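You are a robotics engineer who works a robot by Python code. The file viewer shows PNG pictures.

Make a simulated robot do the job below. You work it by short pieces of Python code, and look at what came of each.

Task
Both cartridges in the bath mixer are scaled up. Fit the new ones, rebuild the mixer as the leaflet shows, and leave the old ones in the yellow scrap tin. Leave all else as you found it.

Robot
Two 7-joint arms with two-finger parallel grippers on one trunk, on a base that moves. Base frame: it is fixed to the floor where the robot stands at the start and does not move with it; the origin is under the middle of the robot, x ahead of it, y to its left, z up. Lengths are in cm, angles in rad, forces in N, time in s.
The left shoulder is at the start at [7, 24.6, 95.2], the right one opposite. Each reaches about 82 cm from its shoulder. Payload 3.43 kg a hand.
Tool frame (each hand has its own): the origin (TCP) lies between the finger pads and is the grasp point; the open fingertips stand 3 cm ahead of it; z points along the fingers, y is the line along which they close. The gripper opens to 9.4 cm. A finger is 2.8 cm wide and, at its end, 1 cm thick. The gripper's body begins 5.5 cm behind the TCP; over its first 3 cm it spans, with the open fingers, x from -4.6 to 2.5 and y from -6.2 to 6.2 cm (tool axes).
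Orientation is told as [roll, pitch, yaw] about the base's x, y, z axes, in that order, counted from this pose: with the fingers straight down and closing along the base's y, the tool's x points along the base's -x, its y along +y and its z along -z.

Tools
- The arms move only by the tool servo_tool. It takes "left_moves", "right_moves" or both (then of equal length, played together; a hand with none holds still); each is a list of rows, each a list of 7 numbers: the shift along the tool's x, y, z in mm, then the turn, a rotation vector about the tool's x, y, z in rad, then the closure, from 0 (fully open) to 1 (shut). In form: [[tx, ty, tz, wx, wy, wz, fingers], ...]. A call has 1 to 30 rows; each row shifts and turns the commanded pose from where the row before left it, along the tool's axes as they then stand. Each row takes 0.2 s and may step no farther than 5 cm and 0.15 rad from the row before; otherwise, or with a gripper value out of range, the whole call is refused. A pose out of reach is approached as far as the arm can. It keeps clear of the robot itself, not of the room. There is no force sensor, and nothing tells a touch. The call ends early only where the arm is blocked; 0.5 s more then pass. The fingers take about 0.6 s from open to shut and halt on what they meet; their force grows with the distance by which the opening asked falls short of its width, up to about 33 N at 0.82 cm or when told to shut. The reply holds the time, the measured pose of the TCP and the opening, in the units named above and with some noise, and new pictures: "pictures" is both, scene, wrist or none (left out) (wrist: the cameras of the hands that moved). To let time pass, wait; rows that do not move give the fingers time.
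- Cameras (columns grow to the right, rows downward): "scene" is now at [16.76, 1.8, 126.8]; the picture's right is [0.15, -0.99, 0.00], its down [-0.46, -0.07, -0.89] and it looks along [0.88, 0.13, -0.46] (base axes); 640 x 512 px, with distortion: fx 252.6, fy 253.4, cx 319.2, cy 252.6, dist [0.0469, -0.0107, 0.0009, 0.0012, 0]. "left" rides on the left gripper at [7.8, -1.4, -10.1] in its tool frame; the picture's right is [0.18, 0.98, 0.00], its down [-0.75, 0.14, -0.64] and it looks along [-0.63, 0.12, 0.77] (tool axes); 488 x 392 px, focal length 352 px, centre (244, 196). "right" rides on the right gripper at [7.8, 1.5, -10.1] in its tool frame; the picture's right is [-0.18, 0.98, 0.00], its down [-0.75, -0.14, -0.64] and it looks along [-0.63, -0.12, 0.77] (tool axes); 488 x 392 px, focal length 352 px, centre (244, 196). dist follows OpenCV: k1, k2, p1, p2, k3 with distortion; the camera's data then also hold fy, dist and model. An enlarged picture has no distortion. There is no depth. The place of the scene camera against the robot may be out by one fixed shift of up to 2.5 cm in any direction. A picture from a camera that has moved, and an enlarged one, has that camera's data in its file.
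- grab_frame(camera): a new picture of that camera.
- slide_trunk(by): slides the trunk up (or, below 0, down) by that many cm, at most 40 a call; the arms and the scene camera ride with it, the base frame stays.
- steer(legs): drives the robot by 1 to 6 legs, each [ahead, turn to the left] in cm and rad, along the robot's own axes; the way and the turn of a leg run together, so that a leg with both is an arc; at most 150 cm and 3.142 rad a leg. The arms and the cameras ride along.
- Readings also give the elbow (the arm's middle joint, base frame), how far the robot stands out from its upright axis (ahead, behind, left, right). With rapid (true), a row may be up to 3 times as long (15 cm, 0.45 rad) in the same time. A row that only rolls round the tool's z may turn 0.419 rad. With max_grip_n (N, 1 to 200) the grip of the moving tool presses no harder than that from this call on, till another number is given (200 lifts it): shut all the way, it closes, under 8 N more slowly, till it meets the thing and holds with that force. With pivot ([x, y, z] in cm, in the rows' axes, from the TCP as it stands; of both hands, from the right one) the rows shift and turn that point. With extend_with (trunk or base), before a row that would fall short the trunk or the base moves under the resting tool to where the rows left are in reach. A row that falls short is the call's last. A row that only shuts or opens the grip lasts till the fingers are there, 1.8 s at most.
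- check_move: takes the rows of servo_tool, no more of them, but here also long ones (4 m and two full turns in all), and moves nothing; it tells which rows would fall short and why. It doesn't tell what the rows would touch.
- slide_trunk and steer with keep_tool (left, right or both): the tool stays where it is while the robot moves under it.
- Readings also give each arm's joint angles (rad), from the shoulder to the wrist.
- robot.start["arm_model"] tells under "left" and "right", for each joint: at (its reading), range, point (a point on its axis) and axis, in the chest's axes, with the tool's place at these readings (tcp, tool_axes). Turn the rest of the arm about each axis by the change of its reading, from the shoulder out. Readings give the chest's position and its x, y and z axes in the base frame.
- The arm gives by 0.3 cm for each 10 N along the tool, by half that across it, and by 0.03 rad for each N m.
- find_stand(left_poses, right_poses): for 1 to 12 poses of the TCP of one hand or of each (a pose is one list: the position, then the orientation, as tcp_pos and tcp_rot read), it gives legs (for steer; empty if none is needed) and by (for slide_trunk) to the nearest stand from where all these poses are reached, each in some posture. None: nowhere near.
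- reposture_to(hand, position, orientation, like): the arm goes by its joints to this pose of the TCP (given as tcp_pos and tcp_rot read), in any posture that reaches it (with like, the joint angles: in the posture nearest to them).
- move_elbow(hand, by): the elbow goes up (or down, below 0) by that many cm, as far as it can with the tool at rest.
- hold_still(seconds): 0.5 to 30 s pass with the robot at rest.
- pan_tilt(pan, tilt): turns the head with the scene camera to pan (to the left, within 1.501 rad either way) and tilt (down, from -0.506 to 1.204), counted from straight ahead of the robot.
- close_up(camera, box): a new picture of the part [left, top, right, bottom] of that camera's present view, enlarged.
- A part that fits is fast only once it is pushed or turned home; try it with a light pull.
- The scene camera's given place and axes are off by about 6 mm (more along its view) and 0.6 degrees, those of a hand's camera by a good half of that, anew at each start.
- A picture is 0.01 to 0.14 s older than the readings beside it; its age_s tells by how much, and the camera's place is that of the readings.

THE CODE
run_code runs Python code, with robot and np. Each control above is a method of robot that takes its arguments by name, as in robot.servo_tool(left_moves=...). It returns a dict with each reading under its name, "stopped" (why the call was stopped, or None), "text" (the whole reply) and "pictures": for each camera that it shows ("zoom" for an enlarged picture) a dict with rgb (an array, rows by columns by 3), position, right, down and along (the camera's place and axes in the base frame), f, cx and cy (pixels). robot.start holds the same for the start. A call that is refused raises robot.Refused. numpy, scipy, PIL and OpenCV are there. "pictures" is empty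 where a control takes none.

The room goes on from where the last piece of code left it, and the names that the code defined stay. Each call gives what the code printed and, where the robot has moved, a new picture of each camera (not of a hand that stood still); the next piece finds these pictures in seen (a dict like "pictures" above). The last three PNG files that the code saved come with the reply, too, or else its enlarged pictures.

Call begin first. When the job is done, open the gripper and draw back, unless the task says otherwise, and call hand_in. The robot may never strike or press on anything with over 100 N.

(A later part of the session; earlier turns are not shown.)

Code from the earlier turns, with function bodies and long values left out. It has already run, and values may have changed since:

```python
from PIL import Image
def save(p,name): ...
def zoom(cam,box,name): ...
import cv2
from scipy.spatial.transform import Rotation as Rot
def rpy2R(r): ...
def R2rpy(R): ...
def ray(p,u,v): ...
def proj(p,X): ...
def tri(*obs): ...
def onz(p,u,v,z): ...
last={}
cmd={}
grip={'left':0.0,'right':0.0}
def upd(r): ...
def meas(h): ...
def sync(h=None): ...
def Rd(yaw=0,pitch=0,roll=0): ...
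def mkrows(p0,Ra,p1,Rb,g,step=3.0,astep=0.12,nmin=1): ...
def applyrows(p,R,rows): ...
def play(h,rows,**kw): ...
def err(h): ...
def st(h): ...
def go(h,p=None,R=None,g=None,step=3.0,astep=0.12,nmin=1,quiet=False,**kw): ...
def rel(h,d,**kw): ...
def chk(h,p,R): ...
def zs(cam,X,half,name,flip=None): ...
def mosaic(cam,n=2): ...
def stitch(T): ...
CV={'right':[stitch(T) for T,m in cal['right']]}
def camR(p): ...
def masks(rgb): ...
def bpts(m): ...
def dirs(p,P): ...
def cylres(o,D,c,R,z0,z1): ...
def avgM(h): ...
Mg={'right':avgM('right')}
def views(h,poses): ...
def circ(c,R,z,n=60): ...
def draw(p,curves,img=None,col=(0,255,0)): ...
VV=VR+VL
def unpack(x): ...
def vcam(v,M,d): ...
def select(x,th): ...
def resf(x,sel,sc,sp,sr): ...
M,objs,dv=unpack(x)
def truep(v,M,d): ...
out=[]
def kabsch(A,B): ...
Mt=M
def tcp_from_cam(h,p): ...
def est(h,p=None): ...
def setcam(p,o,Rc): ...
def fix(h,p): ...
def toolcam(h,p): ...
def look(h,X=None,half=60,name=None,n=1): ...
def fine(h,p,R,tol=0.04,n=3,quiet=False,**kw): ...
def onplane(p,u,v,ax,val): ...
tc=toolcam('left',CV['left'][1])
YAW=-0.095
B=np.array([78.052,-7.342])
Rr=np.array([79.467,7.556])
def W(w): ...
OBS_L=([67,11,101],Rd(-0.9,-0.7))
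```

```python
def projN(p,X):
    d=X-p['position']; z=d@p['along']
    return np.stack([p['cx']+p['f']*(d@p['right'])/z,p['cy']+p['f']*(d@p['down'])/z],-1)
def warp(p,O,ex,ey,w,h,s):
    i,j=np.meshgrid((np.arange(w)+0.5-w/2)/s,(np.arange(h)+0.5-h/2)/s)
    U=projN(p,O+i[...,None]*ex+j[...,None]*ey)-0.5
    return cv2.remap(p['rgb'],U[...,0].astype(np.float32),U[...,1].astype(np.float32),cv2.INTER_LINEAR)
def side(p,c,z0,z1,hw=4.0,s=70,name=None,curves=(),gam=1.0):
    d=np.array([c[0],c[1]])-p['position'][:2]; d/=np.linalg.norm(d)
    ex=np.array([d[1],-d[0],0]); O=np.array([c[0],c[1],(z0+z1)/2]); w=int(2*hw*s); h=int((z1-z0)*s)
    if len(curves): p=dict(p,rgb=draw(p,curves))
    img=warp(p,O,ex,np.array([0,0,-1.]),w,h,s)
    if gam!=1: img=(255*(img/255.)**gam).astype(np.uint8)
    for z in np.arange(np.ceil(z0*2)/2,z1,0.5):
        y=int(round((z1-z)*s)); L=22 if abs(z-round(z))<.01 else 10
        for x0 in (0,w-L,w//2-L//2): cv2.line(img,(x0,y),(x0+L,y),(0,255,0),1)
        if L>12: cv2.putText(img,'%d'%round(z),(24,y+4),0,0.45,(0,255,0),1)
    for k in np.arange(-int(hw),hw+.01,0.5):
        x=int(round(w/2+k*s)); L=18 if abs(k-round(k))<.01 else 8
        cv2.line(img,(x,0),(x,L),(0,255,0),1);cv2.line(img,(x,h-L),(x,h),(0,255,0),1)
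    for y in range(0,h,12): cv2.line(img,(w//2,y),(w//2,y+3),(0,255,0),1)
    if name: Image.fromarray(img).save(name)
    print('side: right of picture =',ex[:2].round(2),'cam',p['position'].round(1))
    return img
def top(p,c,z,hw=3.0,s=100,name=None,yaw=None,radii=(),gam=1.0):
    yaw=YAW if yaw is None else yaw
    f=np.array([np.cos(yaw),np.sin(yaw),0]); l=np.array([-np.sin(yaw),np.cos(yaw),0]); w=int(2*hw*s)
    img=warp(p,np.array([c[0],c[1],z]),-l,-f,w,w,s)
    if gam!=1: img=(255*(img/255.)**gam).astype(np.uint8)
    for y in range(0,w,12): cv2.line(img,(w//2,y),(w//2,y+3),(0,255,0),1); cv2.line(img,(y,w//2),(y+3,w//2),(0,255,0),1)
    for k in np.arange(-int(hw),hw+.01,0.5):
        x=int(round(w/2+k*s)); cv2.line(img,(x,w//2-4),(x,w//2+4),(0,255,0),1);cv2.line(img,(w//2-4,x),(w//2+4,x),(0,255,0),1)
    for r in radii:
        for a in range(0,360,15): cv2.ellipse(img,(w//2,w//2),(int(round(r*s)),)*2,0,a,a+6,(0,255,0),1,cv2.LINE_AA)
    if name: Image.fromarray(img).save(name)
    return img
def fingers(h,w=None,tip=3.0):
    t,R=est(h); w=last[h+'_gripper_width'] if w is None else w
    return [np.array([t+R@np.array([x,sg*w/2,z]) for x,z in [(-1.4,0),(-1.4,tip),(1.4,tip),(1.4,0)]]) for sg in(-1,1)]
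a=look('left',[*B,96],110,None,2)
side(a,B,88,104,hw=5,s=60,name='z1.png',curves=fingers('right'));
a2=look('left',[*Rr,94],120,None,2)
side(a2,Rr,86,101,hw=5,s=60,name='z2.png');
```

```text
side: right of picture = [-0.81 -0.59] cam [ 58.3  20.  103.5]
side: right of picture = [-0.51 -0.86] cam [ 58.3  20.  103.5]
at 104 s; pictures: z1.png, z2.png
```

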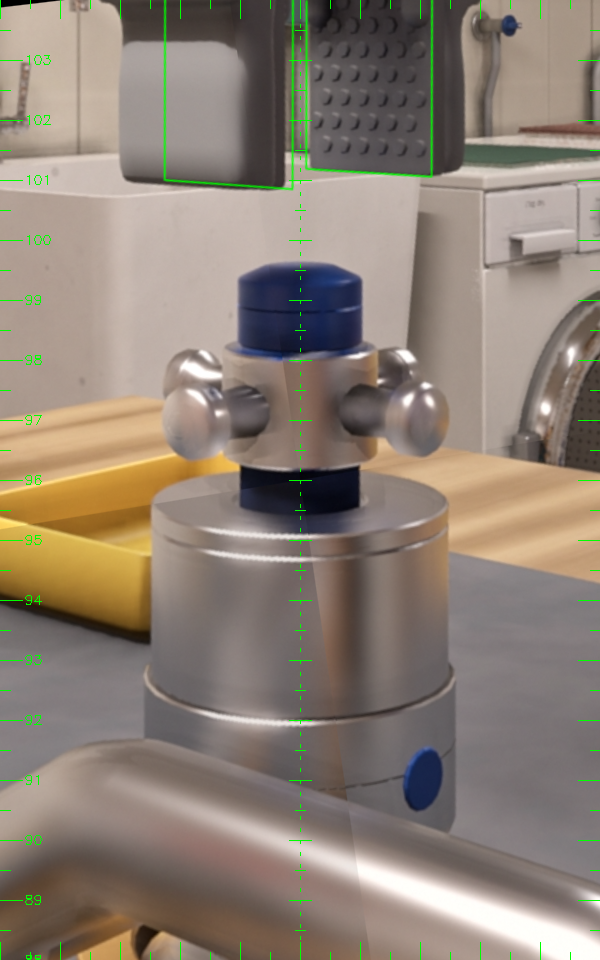

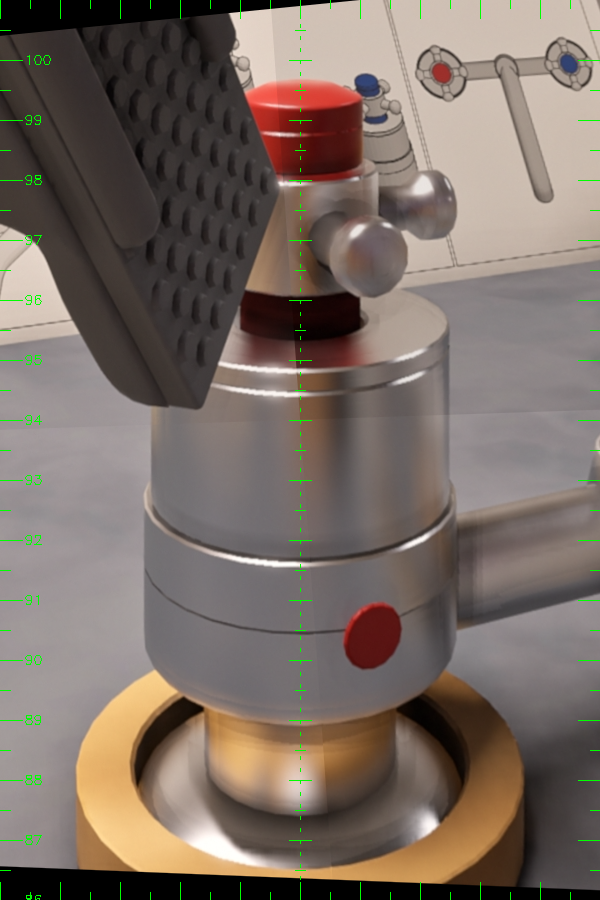

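```python
def close(h,N=None):
    kw={} if N is None else dict(max_grip_n=N)
    play(h,[[0,0,0,0,0,0,1.0]],**kw); play(h,[[0,0,0,0,0,0,1.0]]*2)
    print(h,'closed w',last[h+'_gripper_width'])
def opento(h,w):
    play(h,[[0,0,0,0,0,0,W(w)]]); play(h,[[0,0,0,0,0,0,W(w)]])
def pe(h,tag=''):
    t,R=est(h); print(tag,h,'est',t.round(2),R2rpy(R).round(3),'cmd',cmd[h][0].round(2),'w',last[h+'_gripper_width'],'q7',last[h+'_joint angles'][6]); return t,R
def hs(ims,name):
    H=max(i.shape[0] for i in ims)
    Image.fromarray(np.hstack([np.pad(i,((0,H-i.shape[0]),(0,0),(0,0))) for i in ims])).save(name)
log={}
fine('right',[*B,101.4],Rd(YAW),step=1.0)
close('right',20); log['capB']=pe('right')
i1=side(look('left',[*B,96],100,None,2),B,89,102,hw=4,s=55)
rel('right',[0,0,0.3],step=0.1); pe('right')
i2=side(look('left',[*B,96],100,None,2),B,89,102,hw=4,s=55)
hs([i1,i2],'z1.png')
```

```text
right at [ 78.08  -7.36 101.32] [-0.     0.004 -0.099] resid [-0.03  0.02  0.08] [-0.    -0.004  0.004] it 3 w 3.57 q7 1.403
right closed w 2.03
 right est [ 78.05  -7.37 101.3 ] [-0.001  0.004 -0.099] cmd [ 78.11  -7.36 101.29] w 2.03 q7 1.403
side: right of picture = [-0.81 -0.59] cam [ 58.3  20.  103.5]
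right pos [ 78.06  -7.29 101.6 ] rot [-0.001  0.003 -0.1  ] w 2.03 err [-0.05  0.07  0.01] [-0.002  0.001 -0.001] q [ 2.21  0.38  1.03  1.51 -0.46 -1.65  1.4 ]
 right est [ 78.06  -7.32 101.62] [ 0.     0.003 -0.101] cmd [ 78.11  -7.36 101.59] w 2.03 q7 1.403
side: right of picture = [-0.81 -0.59] cam [ 58.3  20.  103.5]
at 110 s; pictures: scene, right, z1.png
```

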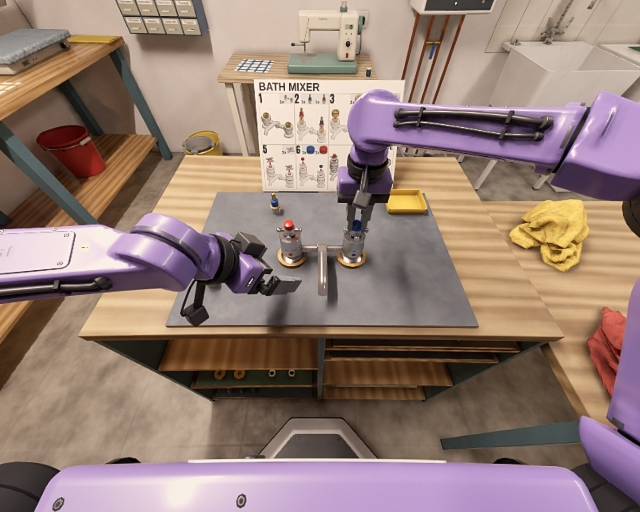

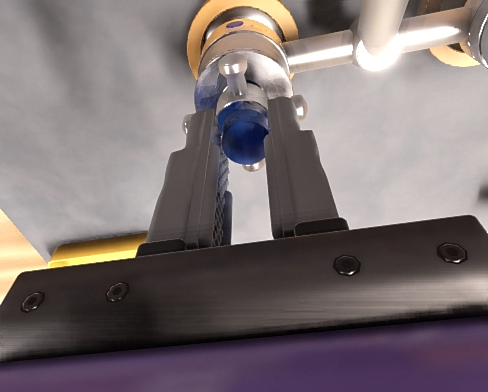

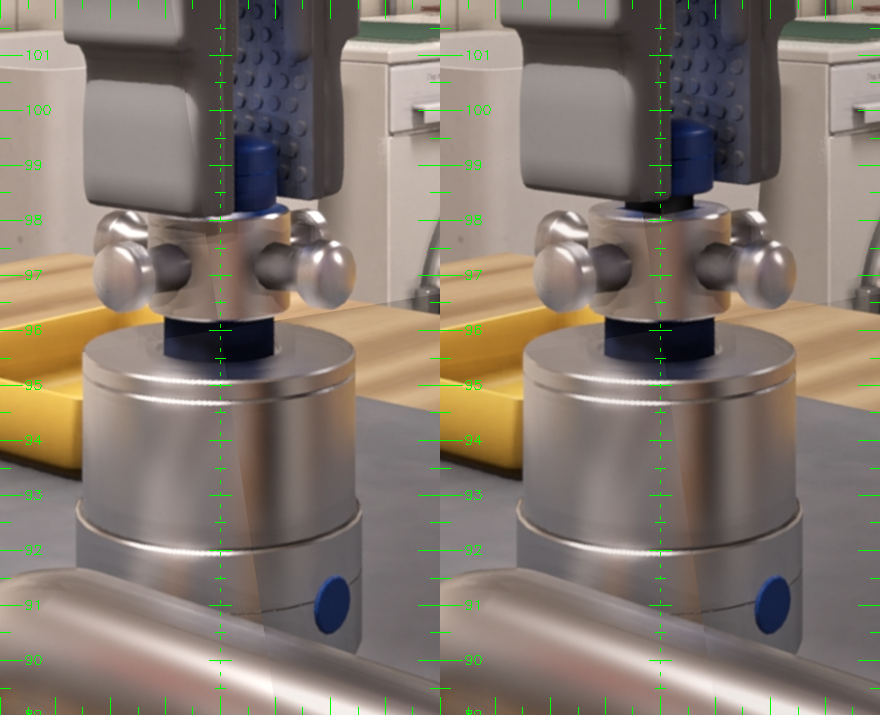

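```python
rel('right',[0,0,1.5],step=0.3)
i1=side(look('left',[*B,98],80,None,2),B,94,103,hw=4,s=60)
rel('right',[0,0,3],step=1)
Rt=Rot.from_rotvec(0.7*np.array([0.81,0.59,0])*-1).as_matrix()@Rd(YAW)
print(Rt[:,2])
print(chk('right',[74,-4,104.5],Rt))
hs([i1],'z1.png')
```

```text
right pos [ 78.18  -7.28 103.19] rot [-0.001  0.003 -0.1  ] w 2.03 err [0.07 0.08 0.1 ] [-0.002  0.001 -0.001] q [ 2.24  0.38  1.03  1.5  -0.42 -1.68  1.4 ]
side: right of picture = [-0.81 -0.59] cam [ 58.3  20.  103.5]
right pos [ 78.04  -7.54 106.2 ] rot [-0.001  0.003 -0.1  ] w 2.03 err [-0.07 -0.18  0.11] [-0.002  0.001 -0.001] q [ 2.27  0.37  1.05  1.46 -0.36 -1.76  1.42]
[ 0.38  -0.522 -0.764]
every row is in reach
at 112 s; pictures: scene, right, z1.png
```

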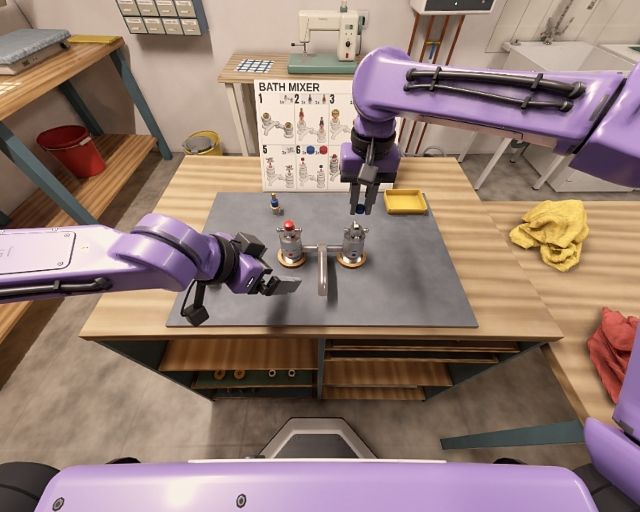

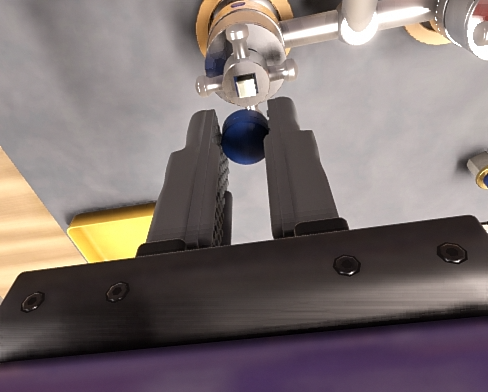

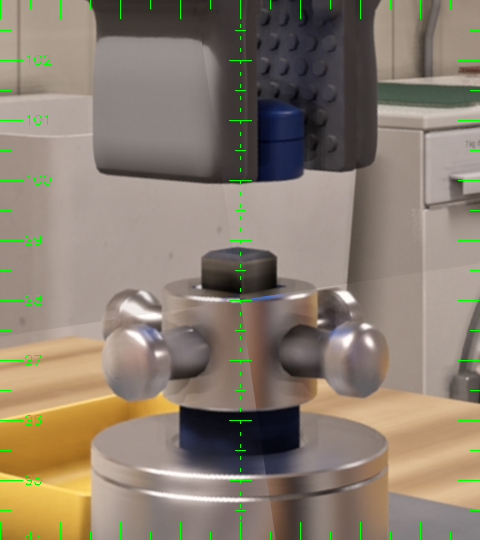

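```python
b=look('right',[*B,98],55,None,2)
i1=top(b,B,98.2,hw=2.0,s=130,radii=[1.3]); i2=top(b,B,98.8,hw=2.0,s=130)
Rt=Rot.from_rotvec(0.7*np.array([0.81,0.59,0])).as_matrix()@Rd(YAW)
go('right',[76,-6,108],Rt)
t,R=est('right')
a=look('left',t+R[:,2]*3,45,None,1)
hs([i1,i2,(255*(a['rgb']/255.)**0.6).astype(np.uint8)],'z1.png')
```

```text
right pos [ 76.06  -5.96 108.11] rot [0.566 0.439 0.033] w 2.03 err [0.06 0.04 0.11] [ 0.002 -0.003 -0.003] q [ 2.06  0.5   1.18  1.29  0.19 -1.91  1.32]
at 114 s; pictures: scene, right, z1.png
```

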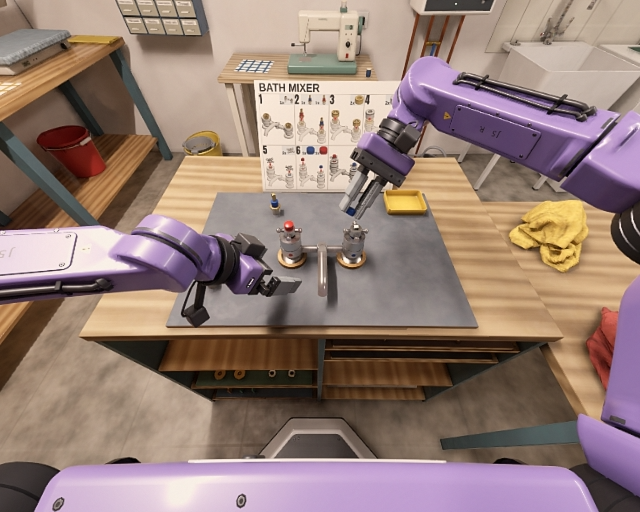

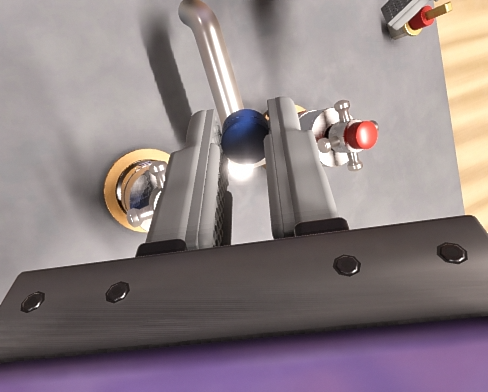

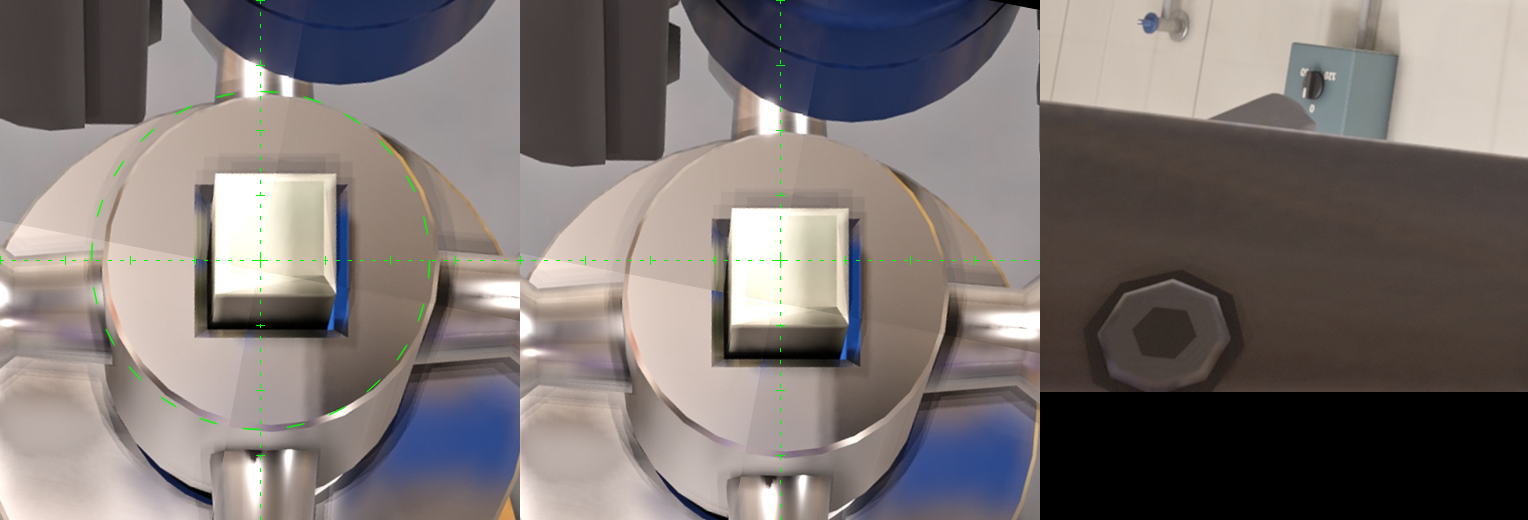

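```python
go('left',[66,11,103],Rd(-0.95,-0.95))
t,R=est('right')
a=look('left',t+R[:,2]*3,45,None,1)
hs([(255*(a['rgb']/255.)**0.55).astype(np.uint8)],'z1.png')
```

```text
left pos [ 67.07  11.12 101.35] rot [ 0.004 -0.739 -0.911] w 9.41 err [ 1.07  0.12 -1.65] [0.171 0.124 0.042] q [ 2.4   1.08  0.97  2.51 -1.46 -0.88  0.93]
at 115 s; pictures: scene, left, z1.png
```

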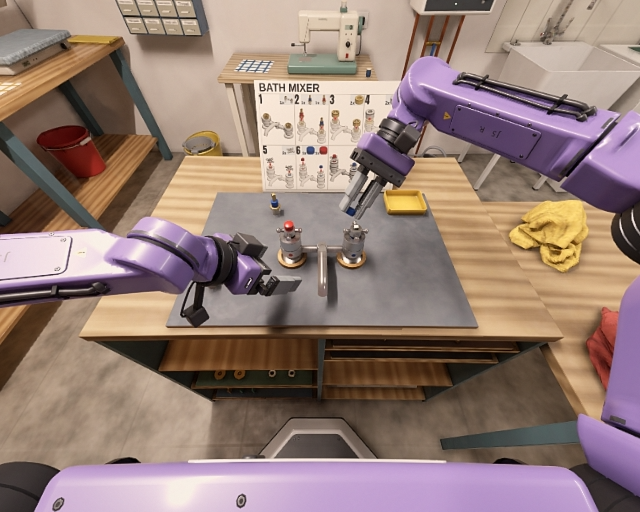

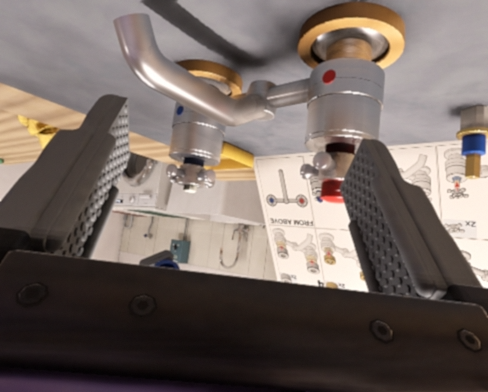

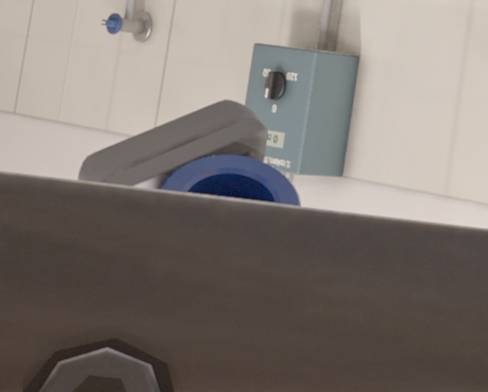

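```python
print(last['text'][-600:])
def play(h,rows,**kw):
    r=None
    for i in range(0,len(rows),30):
        ch=rows[i:i+30]
        r=upd(robot.servo_tool(**{h+'_moves':ch},**kw))
        cmd[h]=applyrows(*cmd[h],ch); grip[h]=ch[-1][6]
        extra=[l for l in r['text'].split('\n') if l and not l.startswith(('clock','left_','right_','trunk travel','robot x','stands out','chest','head pan'))]
        if r['stopped'] or extra:
            print('NOTE',r['stopped'],extra)
            if r['stopped'] or any('short' in l for l in extra):
                sync(h); raise RuntimeError('move ended early')
    return r
sync('left')
rel('right',[0,0,-2])
t,R=est('right')
a=look('left',t+R[:,2]*3,45,None,1)
hs([(255*(a['rgb']/255.)**0.55).astype(np.uint8)],'z1.png')
```

```text
is at the shoulder); short by 0.4 cm and 0.052 rad)
right_tcp_pos: [76.06, -5.95, 108.1]
right_tcp_rot: [0.565, 0.436, 0.033]
right_gripper_width: 2.03
right_joint angles: [2.058, 0.501, 1.18, 1.295, 0.188, -1.909, 1.316]
right_elbow: [53.78, -32.94, 121.89]
left joints allow a turn about the tool's z of: [3.84, -2.094]
trunk travel left (down, up): [-68.2, 15.8]
robot x, y, heading: [26.97, 6.09, -0.097]
stands out: [64.3, 27.2, 56.2, 43.9]
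chest position: [26.63, 6.15, 110.25]
chest axes: [[0.9953, -0.0964, 0.0], [0.0964, 0.9953, -0.0005], [0.0, 0.0005, 1.0]]
head pan, tilt: [-0.002, 0.902]
NOTE None ["right joints allow a turn about the tool's z of: [2.269, -5.411]"]
right pos [ 75.99  -5.81 106.04] rot [0.566 0.44  0.035] w 2.03 err [-0.01  0.19  0.04] [ 0.002 -0.002 -0.001] q [ 2.04  0.51  1.16  1.32  0.15 -1.86  1.27]
at 116 s; pictures: scene, right, z1.png
```

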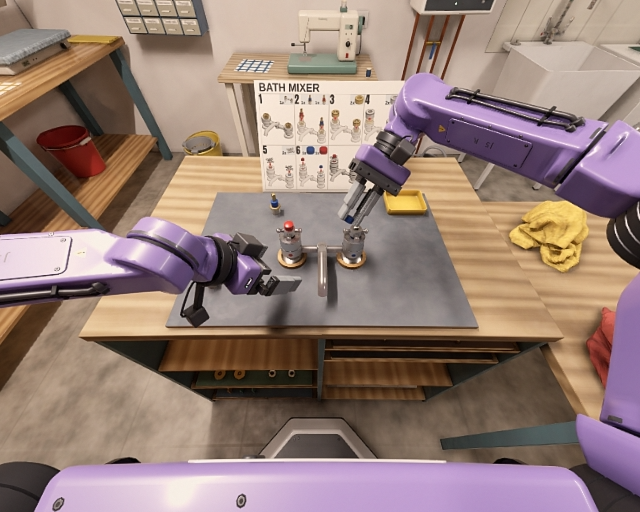

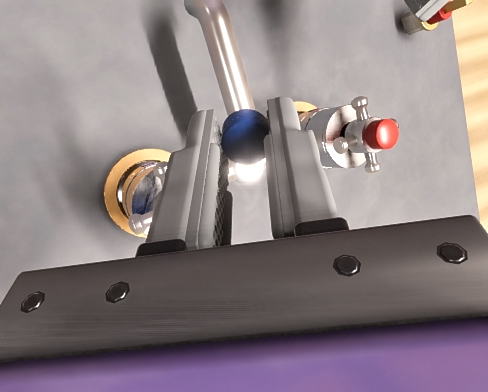

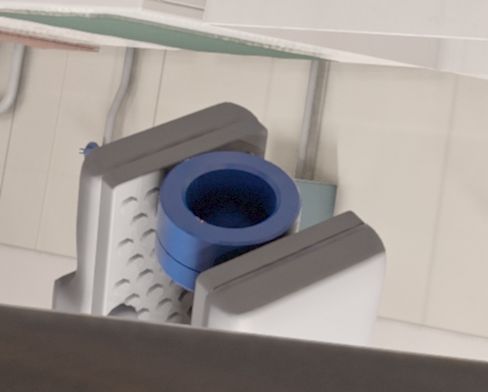

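```python
_play_skip=('clock','left_','right_','trunk travel','robot x','stands out','chest','head pan','left joints allow','right joints allow')
def play(h,rows,**kw):
    r=None
    for i in range(0,len(rows),30):
        ch=rows[i:i+30]
        r=upd(robot.servo_tool(**{h+'_moves':ch},**kw))
        cmd[h]=applyrows(*cmd[h],ch); grip[h]=ch[-1][6]
        extra=[l for l in r['text'].split('\n') if l and not l.startswith(_play_skip)]
        if r['stopped'] or extra or 'short' in r['text']:
            print('NOTE',r['stopped'],extra,[l for l in r['text'].split('\n') if 'short' in l])
            if r['stopped'] or 'short' in r['text']:
                sync(h); raise RuntimeError('move ended early')
    return r
go('right',[72,-12,108],Rd(YAW))
SP={'capB':(66.5,-14),'hanB':(66,-22),'shrB':(75,-23),'nutB':(83.5,-22.5),'oldB':(88,-12)}
go('right',[*SP['capB'],94],Rd(YAW))
a=look('left',[*Rr,88.5],70,None,2)
img=draw(a,[circ(Rr,3.72,z) for z in (87.4,88.4)])
Image.fromarray(img[::-1,::-1]).save('z1.png')
```

```text
right pos [ 72.   -12.03 108.26] rot [ 0.001 -0.004 -0.096] w 2.03 err [ 0.   -0.03  0.26] [ 0.001 -0.004 -0.001] q [ 2.43  0.6   1.02  1.75 -0.35 -1.79  1.48]
right pos [ 66.43 -14.03  94.06] rot [ 0.003 -0.004 -0.096] w 2.03 err [-0.07 -0.03  0.06] [ 0.003 -0.004 -0.001] q [ 2.27  0.8   0.92  2.13 -0.8  -1.47  1.54]
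at 119 s; pictures: scene, right, z1.png
```

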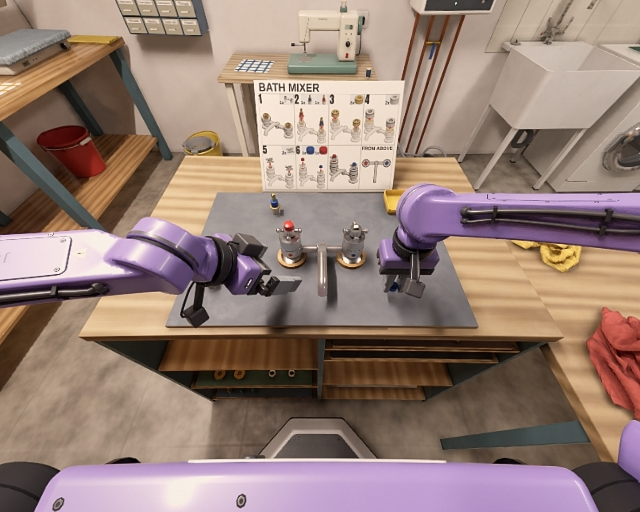

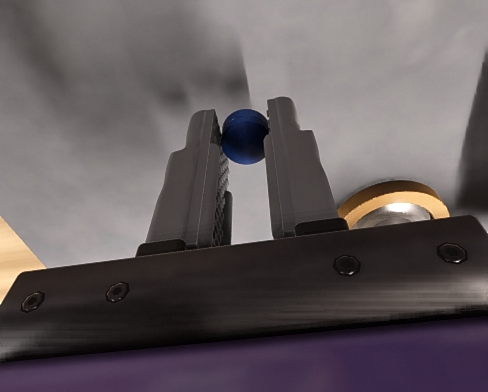

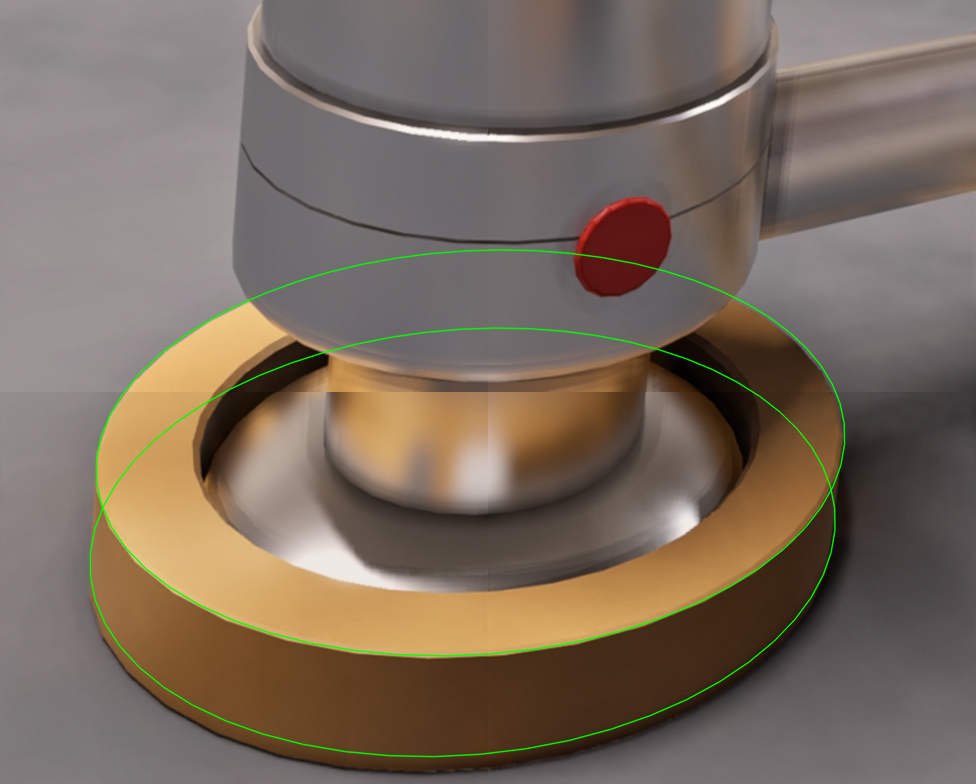

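```python
MAT=87.22
def put(h,xy,z,wopen,R=None,up=104,tag=None):
    R=Rd(YAW) if R is None else R
    fine(h,[*xy,z+0.7],R,n=1,quiet=True,step=1.5)
    t,_=est(h); rel(h,[0,0,z-t[2]],step=0.2,quiet=True)
    t,Rm=pe(h,'put')
    if tag: log['put_'+tag]=(t,Rm)
    w=last[h+'_gripper_width']
    play(h,[[0,0,0,0,0,0,W(w+0.5)]]*2); opento(h,wopen)
    p=look(h,[*xy,MAT+1],70)
    rel(h,[0,0,2],step=0.7,quiet=True)
    rel(h,[0,0,up-cmd[h][0][2]],quiet=True)
    return p
p=put('right',SP['capB'],90.3,3.6,tag='capB'); save(p,'z1.png')
go('right',[*B,106],Rd(YAW),g=W(7.5))
```

```text
put right est [ 66.69 -14.    90.28] [ 0.002 -0.003 -0.099] cmd [ 66.6  -14.04  90.17] w 2.03 q7 1.541
right pos [ 78.09  -7.41 106.25] rot [ 0.002  0.    -0.097] w 7.5 err [ 0.04 -0.07  0.25] [ 0.002 -0.    -0.002] q [ 2.27  0.37  1.05  1.46 -0.35 -1.76  1.42]
at 128 s; pictures: scene, right, z1.png
```

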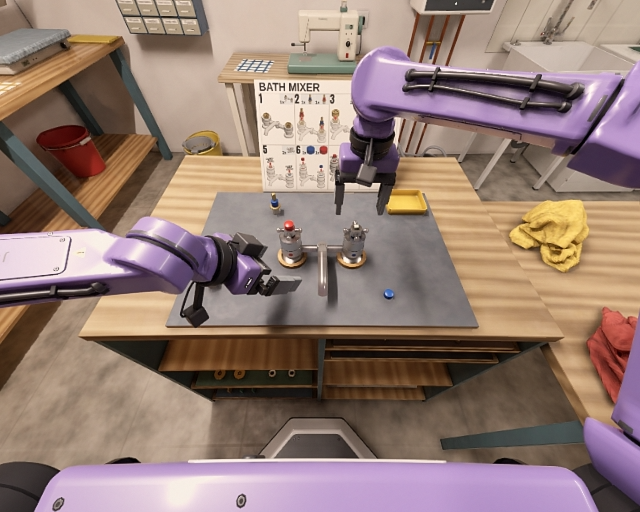

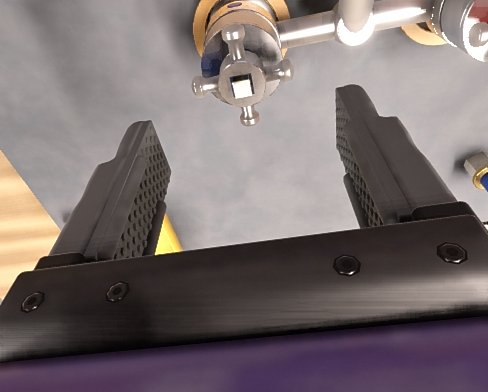

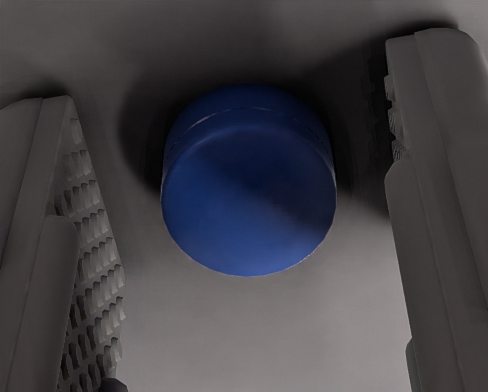

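```python
RH=Rd(YAW-np.pi/4)
go('right',[*B,103],RH,g=W(6.2),quiet=True)
fine('right',[*B,102.2],RH,n=2)
t,_=est('right'); rel('right',[0,0,99.55-t[2]],step=0.7,quiet=True); fine('right',[*B,99.55],RH,n=1)
close('right',15); log['hanB']=pe('right')
i1=side(look('left',[*B,96],100,None,2),B,91,102,hw=4,s=55)
rel('right',[0,0,0.3],step=0.1); pe('right')
i2=side(look('left',[*B,96],100,None,2),B,91,102,hw=4,s=55)
hs([i1,i2],'z1.png')
b=look('right',[*B,98],110,'z2.png',1)
```

```text
right at [ 77.98  -7.28 102.13] [-0.    -0.001 -0.885] resid [ 0.08 -0.06  0.07] [0.001 0.    0.004] it 2 w 6.28 q7 2.058
right at [78.06 -7.27 99.69] [-0.002  0.    -0.877] resid [-0.01 -0.07 -0.14] [ 0.001 -0.002 -0.004] it 1 w 6.28 q7 2.051
right closed w 4.28
 right est [78.07 -7.27 99.67] [-0.001 -0.001 -0.877] cmd [78.04 -7.34 99.48] w 4.28 q7 2.051
side: right of picture = [-0.81 -0.59] cam [ 58.2  20.1 103.3]
right pos [ 78.07  -7.36 100.03] rot [ 0.    -0.001 -0.877] w 4.28 err [ 0.03 -0.02  0.25] [0.004 0.    0.001] q [ 2.3   0.3   0.85  1.54 -0.39 -1.48  2.05]
 right est [77.98 -7.33 99.98] [-0.    -0.001 -0.876] cmd [78.04 -7.34 99.78] w 4.28 q7 2.051
side: right of picture = [-0.81 -0.59] cam [ 58.3  20.1 103.3]
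at 137 s; pictures: scene, right, z1.png, z2.png
```

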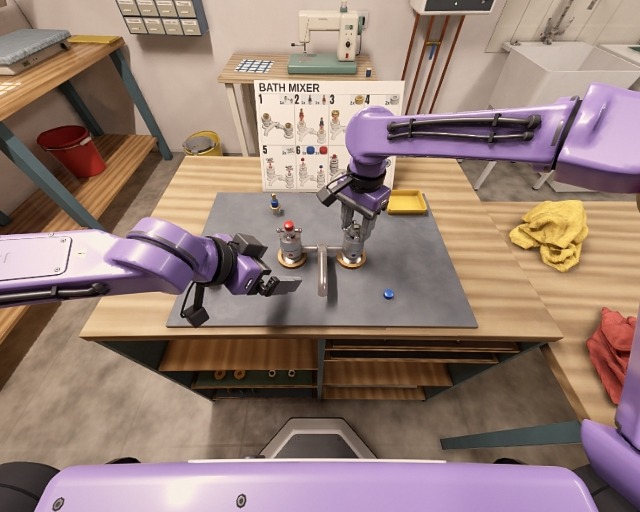

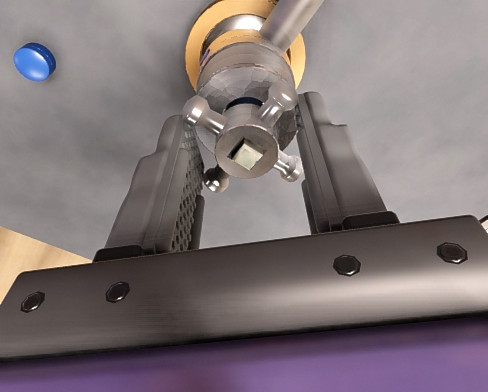

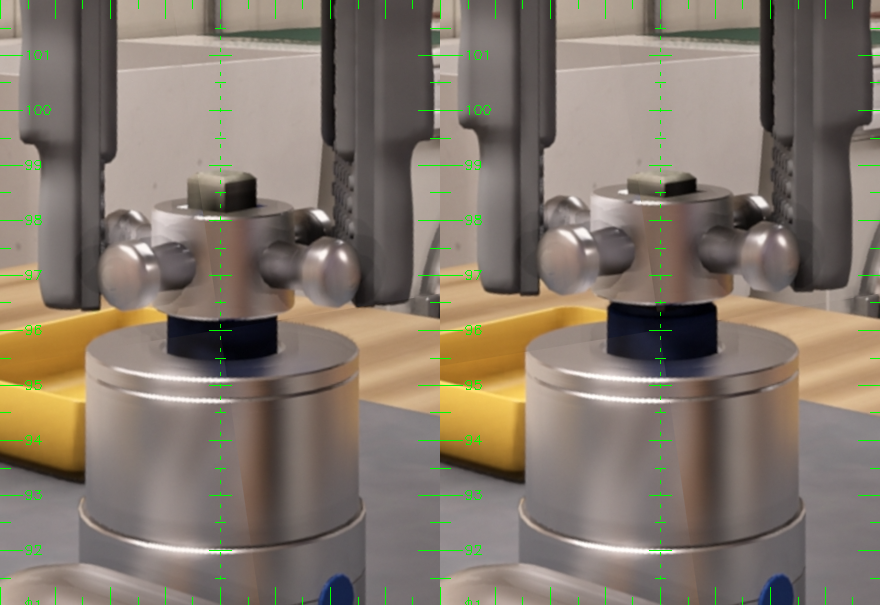

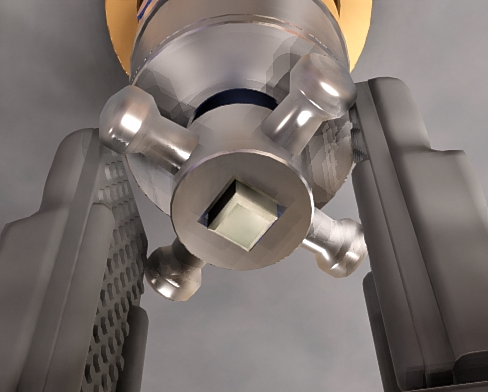

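```python
rel('right',[0,0,2.6],step=0.3,quiet=True)
i1=side(look('left',[*B,98],100,None,2),B,93,104,hw=4,s=55)
rel('right',[0,0,3],step=1,quiet=True)
go('right',[*SP['hanB'],105],RH,quiet=True)
p=put('right',SP['hanB'],MAT+3.17,6.0,R=RH,tag='hanB')
hs([i1,p['rgb']],'z1.png')
go('right',[*B,105],RH,g=W(7.0))
```

```text
side: right of picture = [-0.81 -0.59] cam [ 58.3  20.1 103.3]
put right est [ 66.11 -22.08  90.46] [ 0.005  0.004 -0.884] cmd [ 66.09 -22.1   90.23] w 4.27 q7 2.08
right pos [ 78.18  -7.11 105.04] rot [ 0.002 -0.001 -0.885] w 7.03 err [0.13 0.23 0.04] [ 0.    -0.002 -0.005] q [ 2.36  0.3   0.9   1.47 -0.28 -1.63  2.09]
at 153 s; pictures: scene, right, z1.png
```

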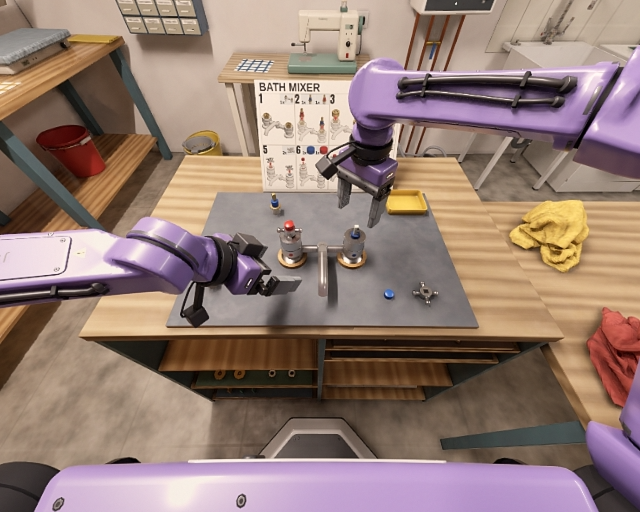

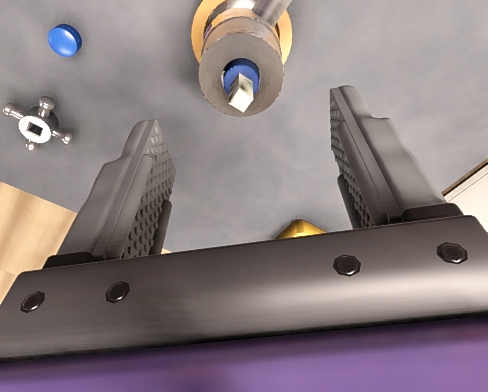

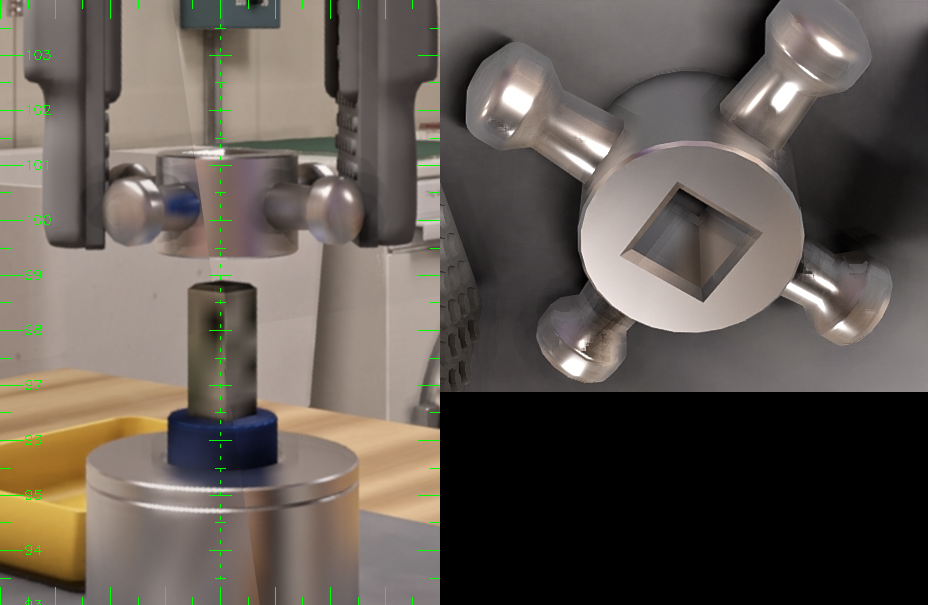

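```python
def down(h,xy,z,R,pre=2.5):
    fine(h,[*xy,z+pre],R,n=1,quiet=True,step=1.5)
    t,_=est(h); rel(h,[0,0,z-t[2]],step=0.7,quiet=True)
    return fine(h,[*xy,z],R,n=1,tol=0.08)
down('right',B,96.5,RH)
close('right',20); log['shrB']=pe('right')
i1=side(look('left',[*B,95],100,None,2),B,89.5,100.5,hw=4,s=55)
rel('right',[0,0,0.3],step=0.1); pe('right')
i2=side(look('left',[*B,95],100,None,2),B,89.5,100.5,hw=4,s=55)
hs([i1,i2],'z1.png')
```

```text
right at [78.05 -7.25 96.59] [ 0.003  0.001 -0.885] resid [ 0.   -0.09 -0.09] [-0.003  0.001  0.005] it 1 w 7.03 q7 2.059
right closed w 4.77
 right est [78.06 -7.26 96.64] [ 0.002  0.001 -0.88 ] cmd [78.17 -7.37 96.45] w 4.77 q7 2.053
side: right of picture = [-0.81 -0.59] cam [ 58.2  20.1 103.3]
right pos [77.96 -7.44 96.97] rot [ 0.002  0.002 -0.88 ] w 4.77 err [-0.21 -0.07  0.22] [ 0.004 -0.003 -0.001] q [ 2.25  0.31  0.84  1.56 -0.46 -1.41  2.05]
 right est [78.03 -7.39 96.99] [ 0.001  0.002 -0.88 ] cmd [78.17 -7.37 96.75] w 4.77 q7 2.053
side: right of picture = [-0.81 -0.59] cam [ 58.3  20.1 103.3]
at 160 s; pictures: scene, right, z1.png
```

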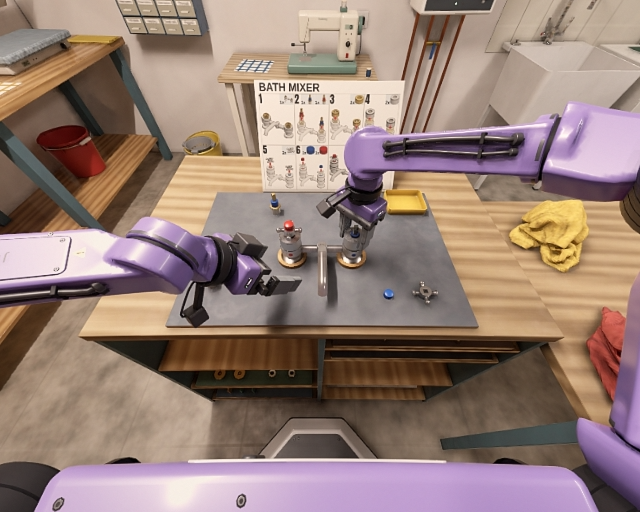

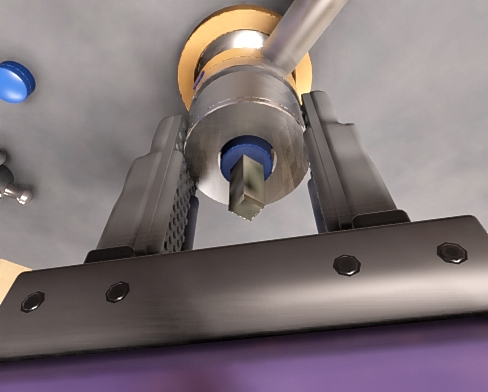

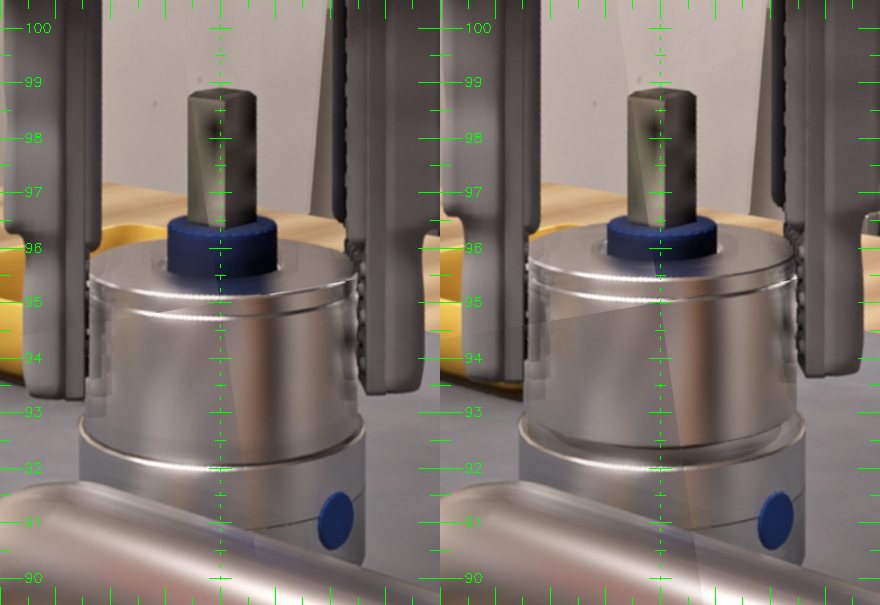

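```python
rel('right',[0,0,3.0],step=0.4,quiet=True)
i1=side(look('left',[*B,95],100,None,2),B,90,101,hw=4,s=55)
rel('right',[0,0,5],step=1,quiet=True)
go('right',[*SP['shrB'],105],RH,quiet=True)
p=put('right',SP['shrB'],MAT+3.78,6.6,R=RH,tag='shrB')
go('right',[*B,103],RH,g=W(7.0))
i2=side(look('left',[*B,95],70,None,2),B,91,100,hw=3.5,s=80)
b=look('right',[*B,95],60,None,1)
hs([i1,i2,b['rgb']],'z1.png')
```

```text
side: right of picture = [-0.81 -0.59] cam [ 58.3  20.1 103.3]
put right est [ 75.1  -23.15  91.06] [ 0.002  0.002 -0.878] cmd [ 75.21 -23.09  90.95] w 4.77 q7 1.888
right pos [ 77.99  -7.37 103.15] rot [-0.004  0.001 -0.881] w 6.97 err [-0.06 -0.03  0.15] [-0.002  0.004 -0.001] q [ 2.33  0.32  0.89  1.51 -0.34 -1.58  2.09]
side: right of picture = [-0.81 -0.59] cam [ 58.2  20.1 103.3]
at 175 s; pictures: scene, right, z1.png
```

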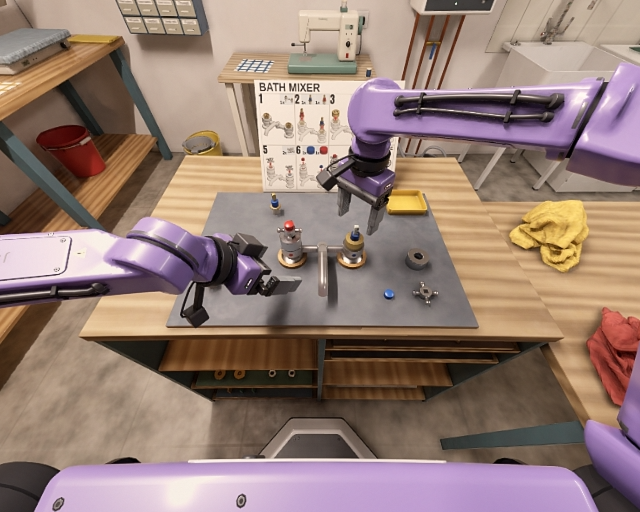

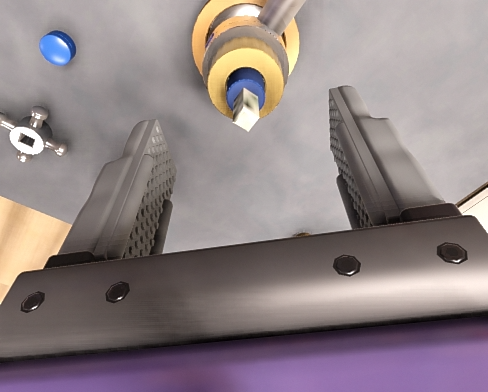

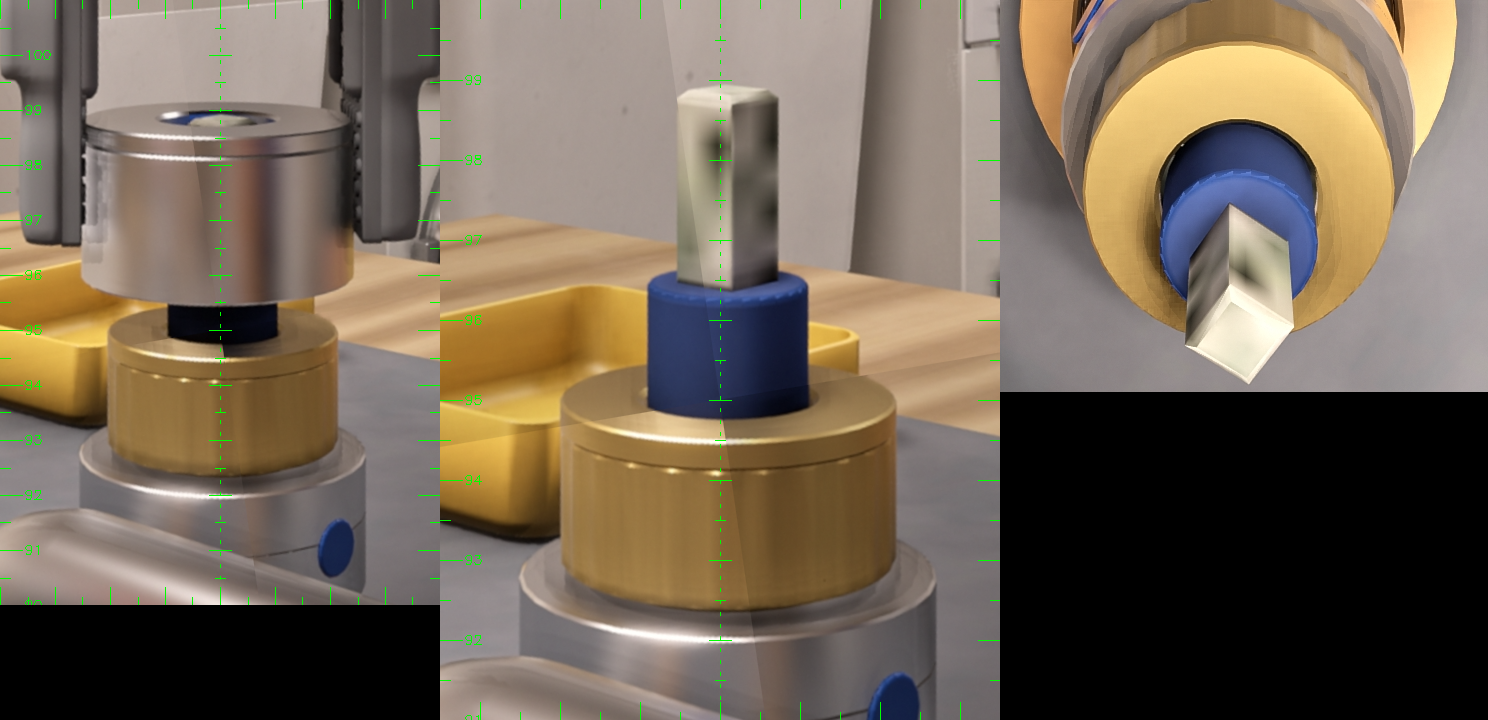

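```python
ref={}
ref['nutB']=look('left',[*B,94],50,None,2)
down('right',B,96.35,RH)
close('right',200); log['nutB']=pe('right')
i1=side(look('left',[*B,94],70,None,2),B,90,99,hw=3.5,s=70)
rel('right',[0,0,0.2],step=0.07); pe('right')
i2=side(look('left',[*B,94],70,None,2),B,90,99,hw=3.5,s=70)
hs([i1,i2],'z1.png')
```

```text
right at [77.9  -7.22 96.34] [ 0.005 -0.003 -0.88 ] resid [ 0.15 -0.12  0.01] [-0.001  0.005 -0.001] it 1 w 6.97 q7 2.065
right closed w 4.04
 right est [77.95 -7.18 96.26] [ 0.003 -0.001 -0.879] cmd [77.97 -7.3  96.16] w 4.04 q7 2.063
side: right of picture = [-0.81 -0.58] cam [ 58.3  20.1 103.3]
right pos [77.94 -7.22 96.25] rot [ 0.004  0.    -0.879] w 4.04 err [-0.03  0.08 -0.11] [0.002 0.    0.004] q [ 2.24  0.31  0.85  1.58 -0.48 -1.4   2.06]
 right est [77.95 -7.18 96.26] [ 0.003 -0.001 -0.879] cmd [77.97 -7.3  96.36] w 4.04 q7 2.065
side: right of picture = [-0.81 -0.58] cam [ 58.3  20.1 103.3]
at 182 s; pictures: scene, right, z1.png
```

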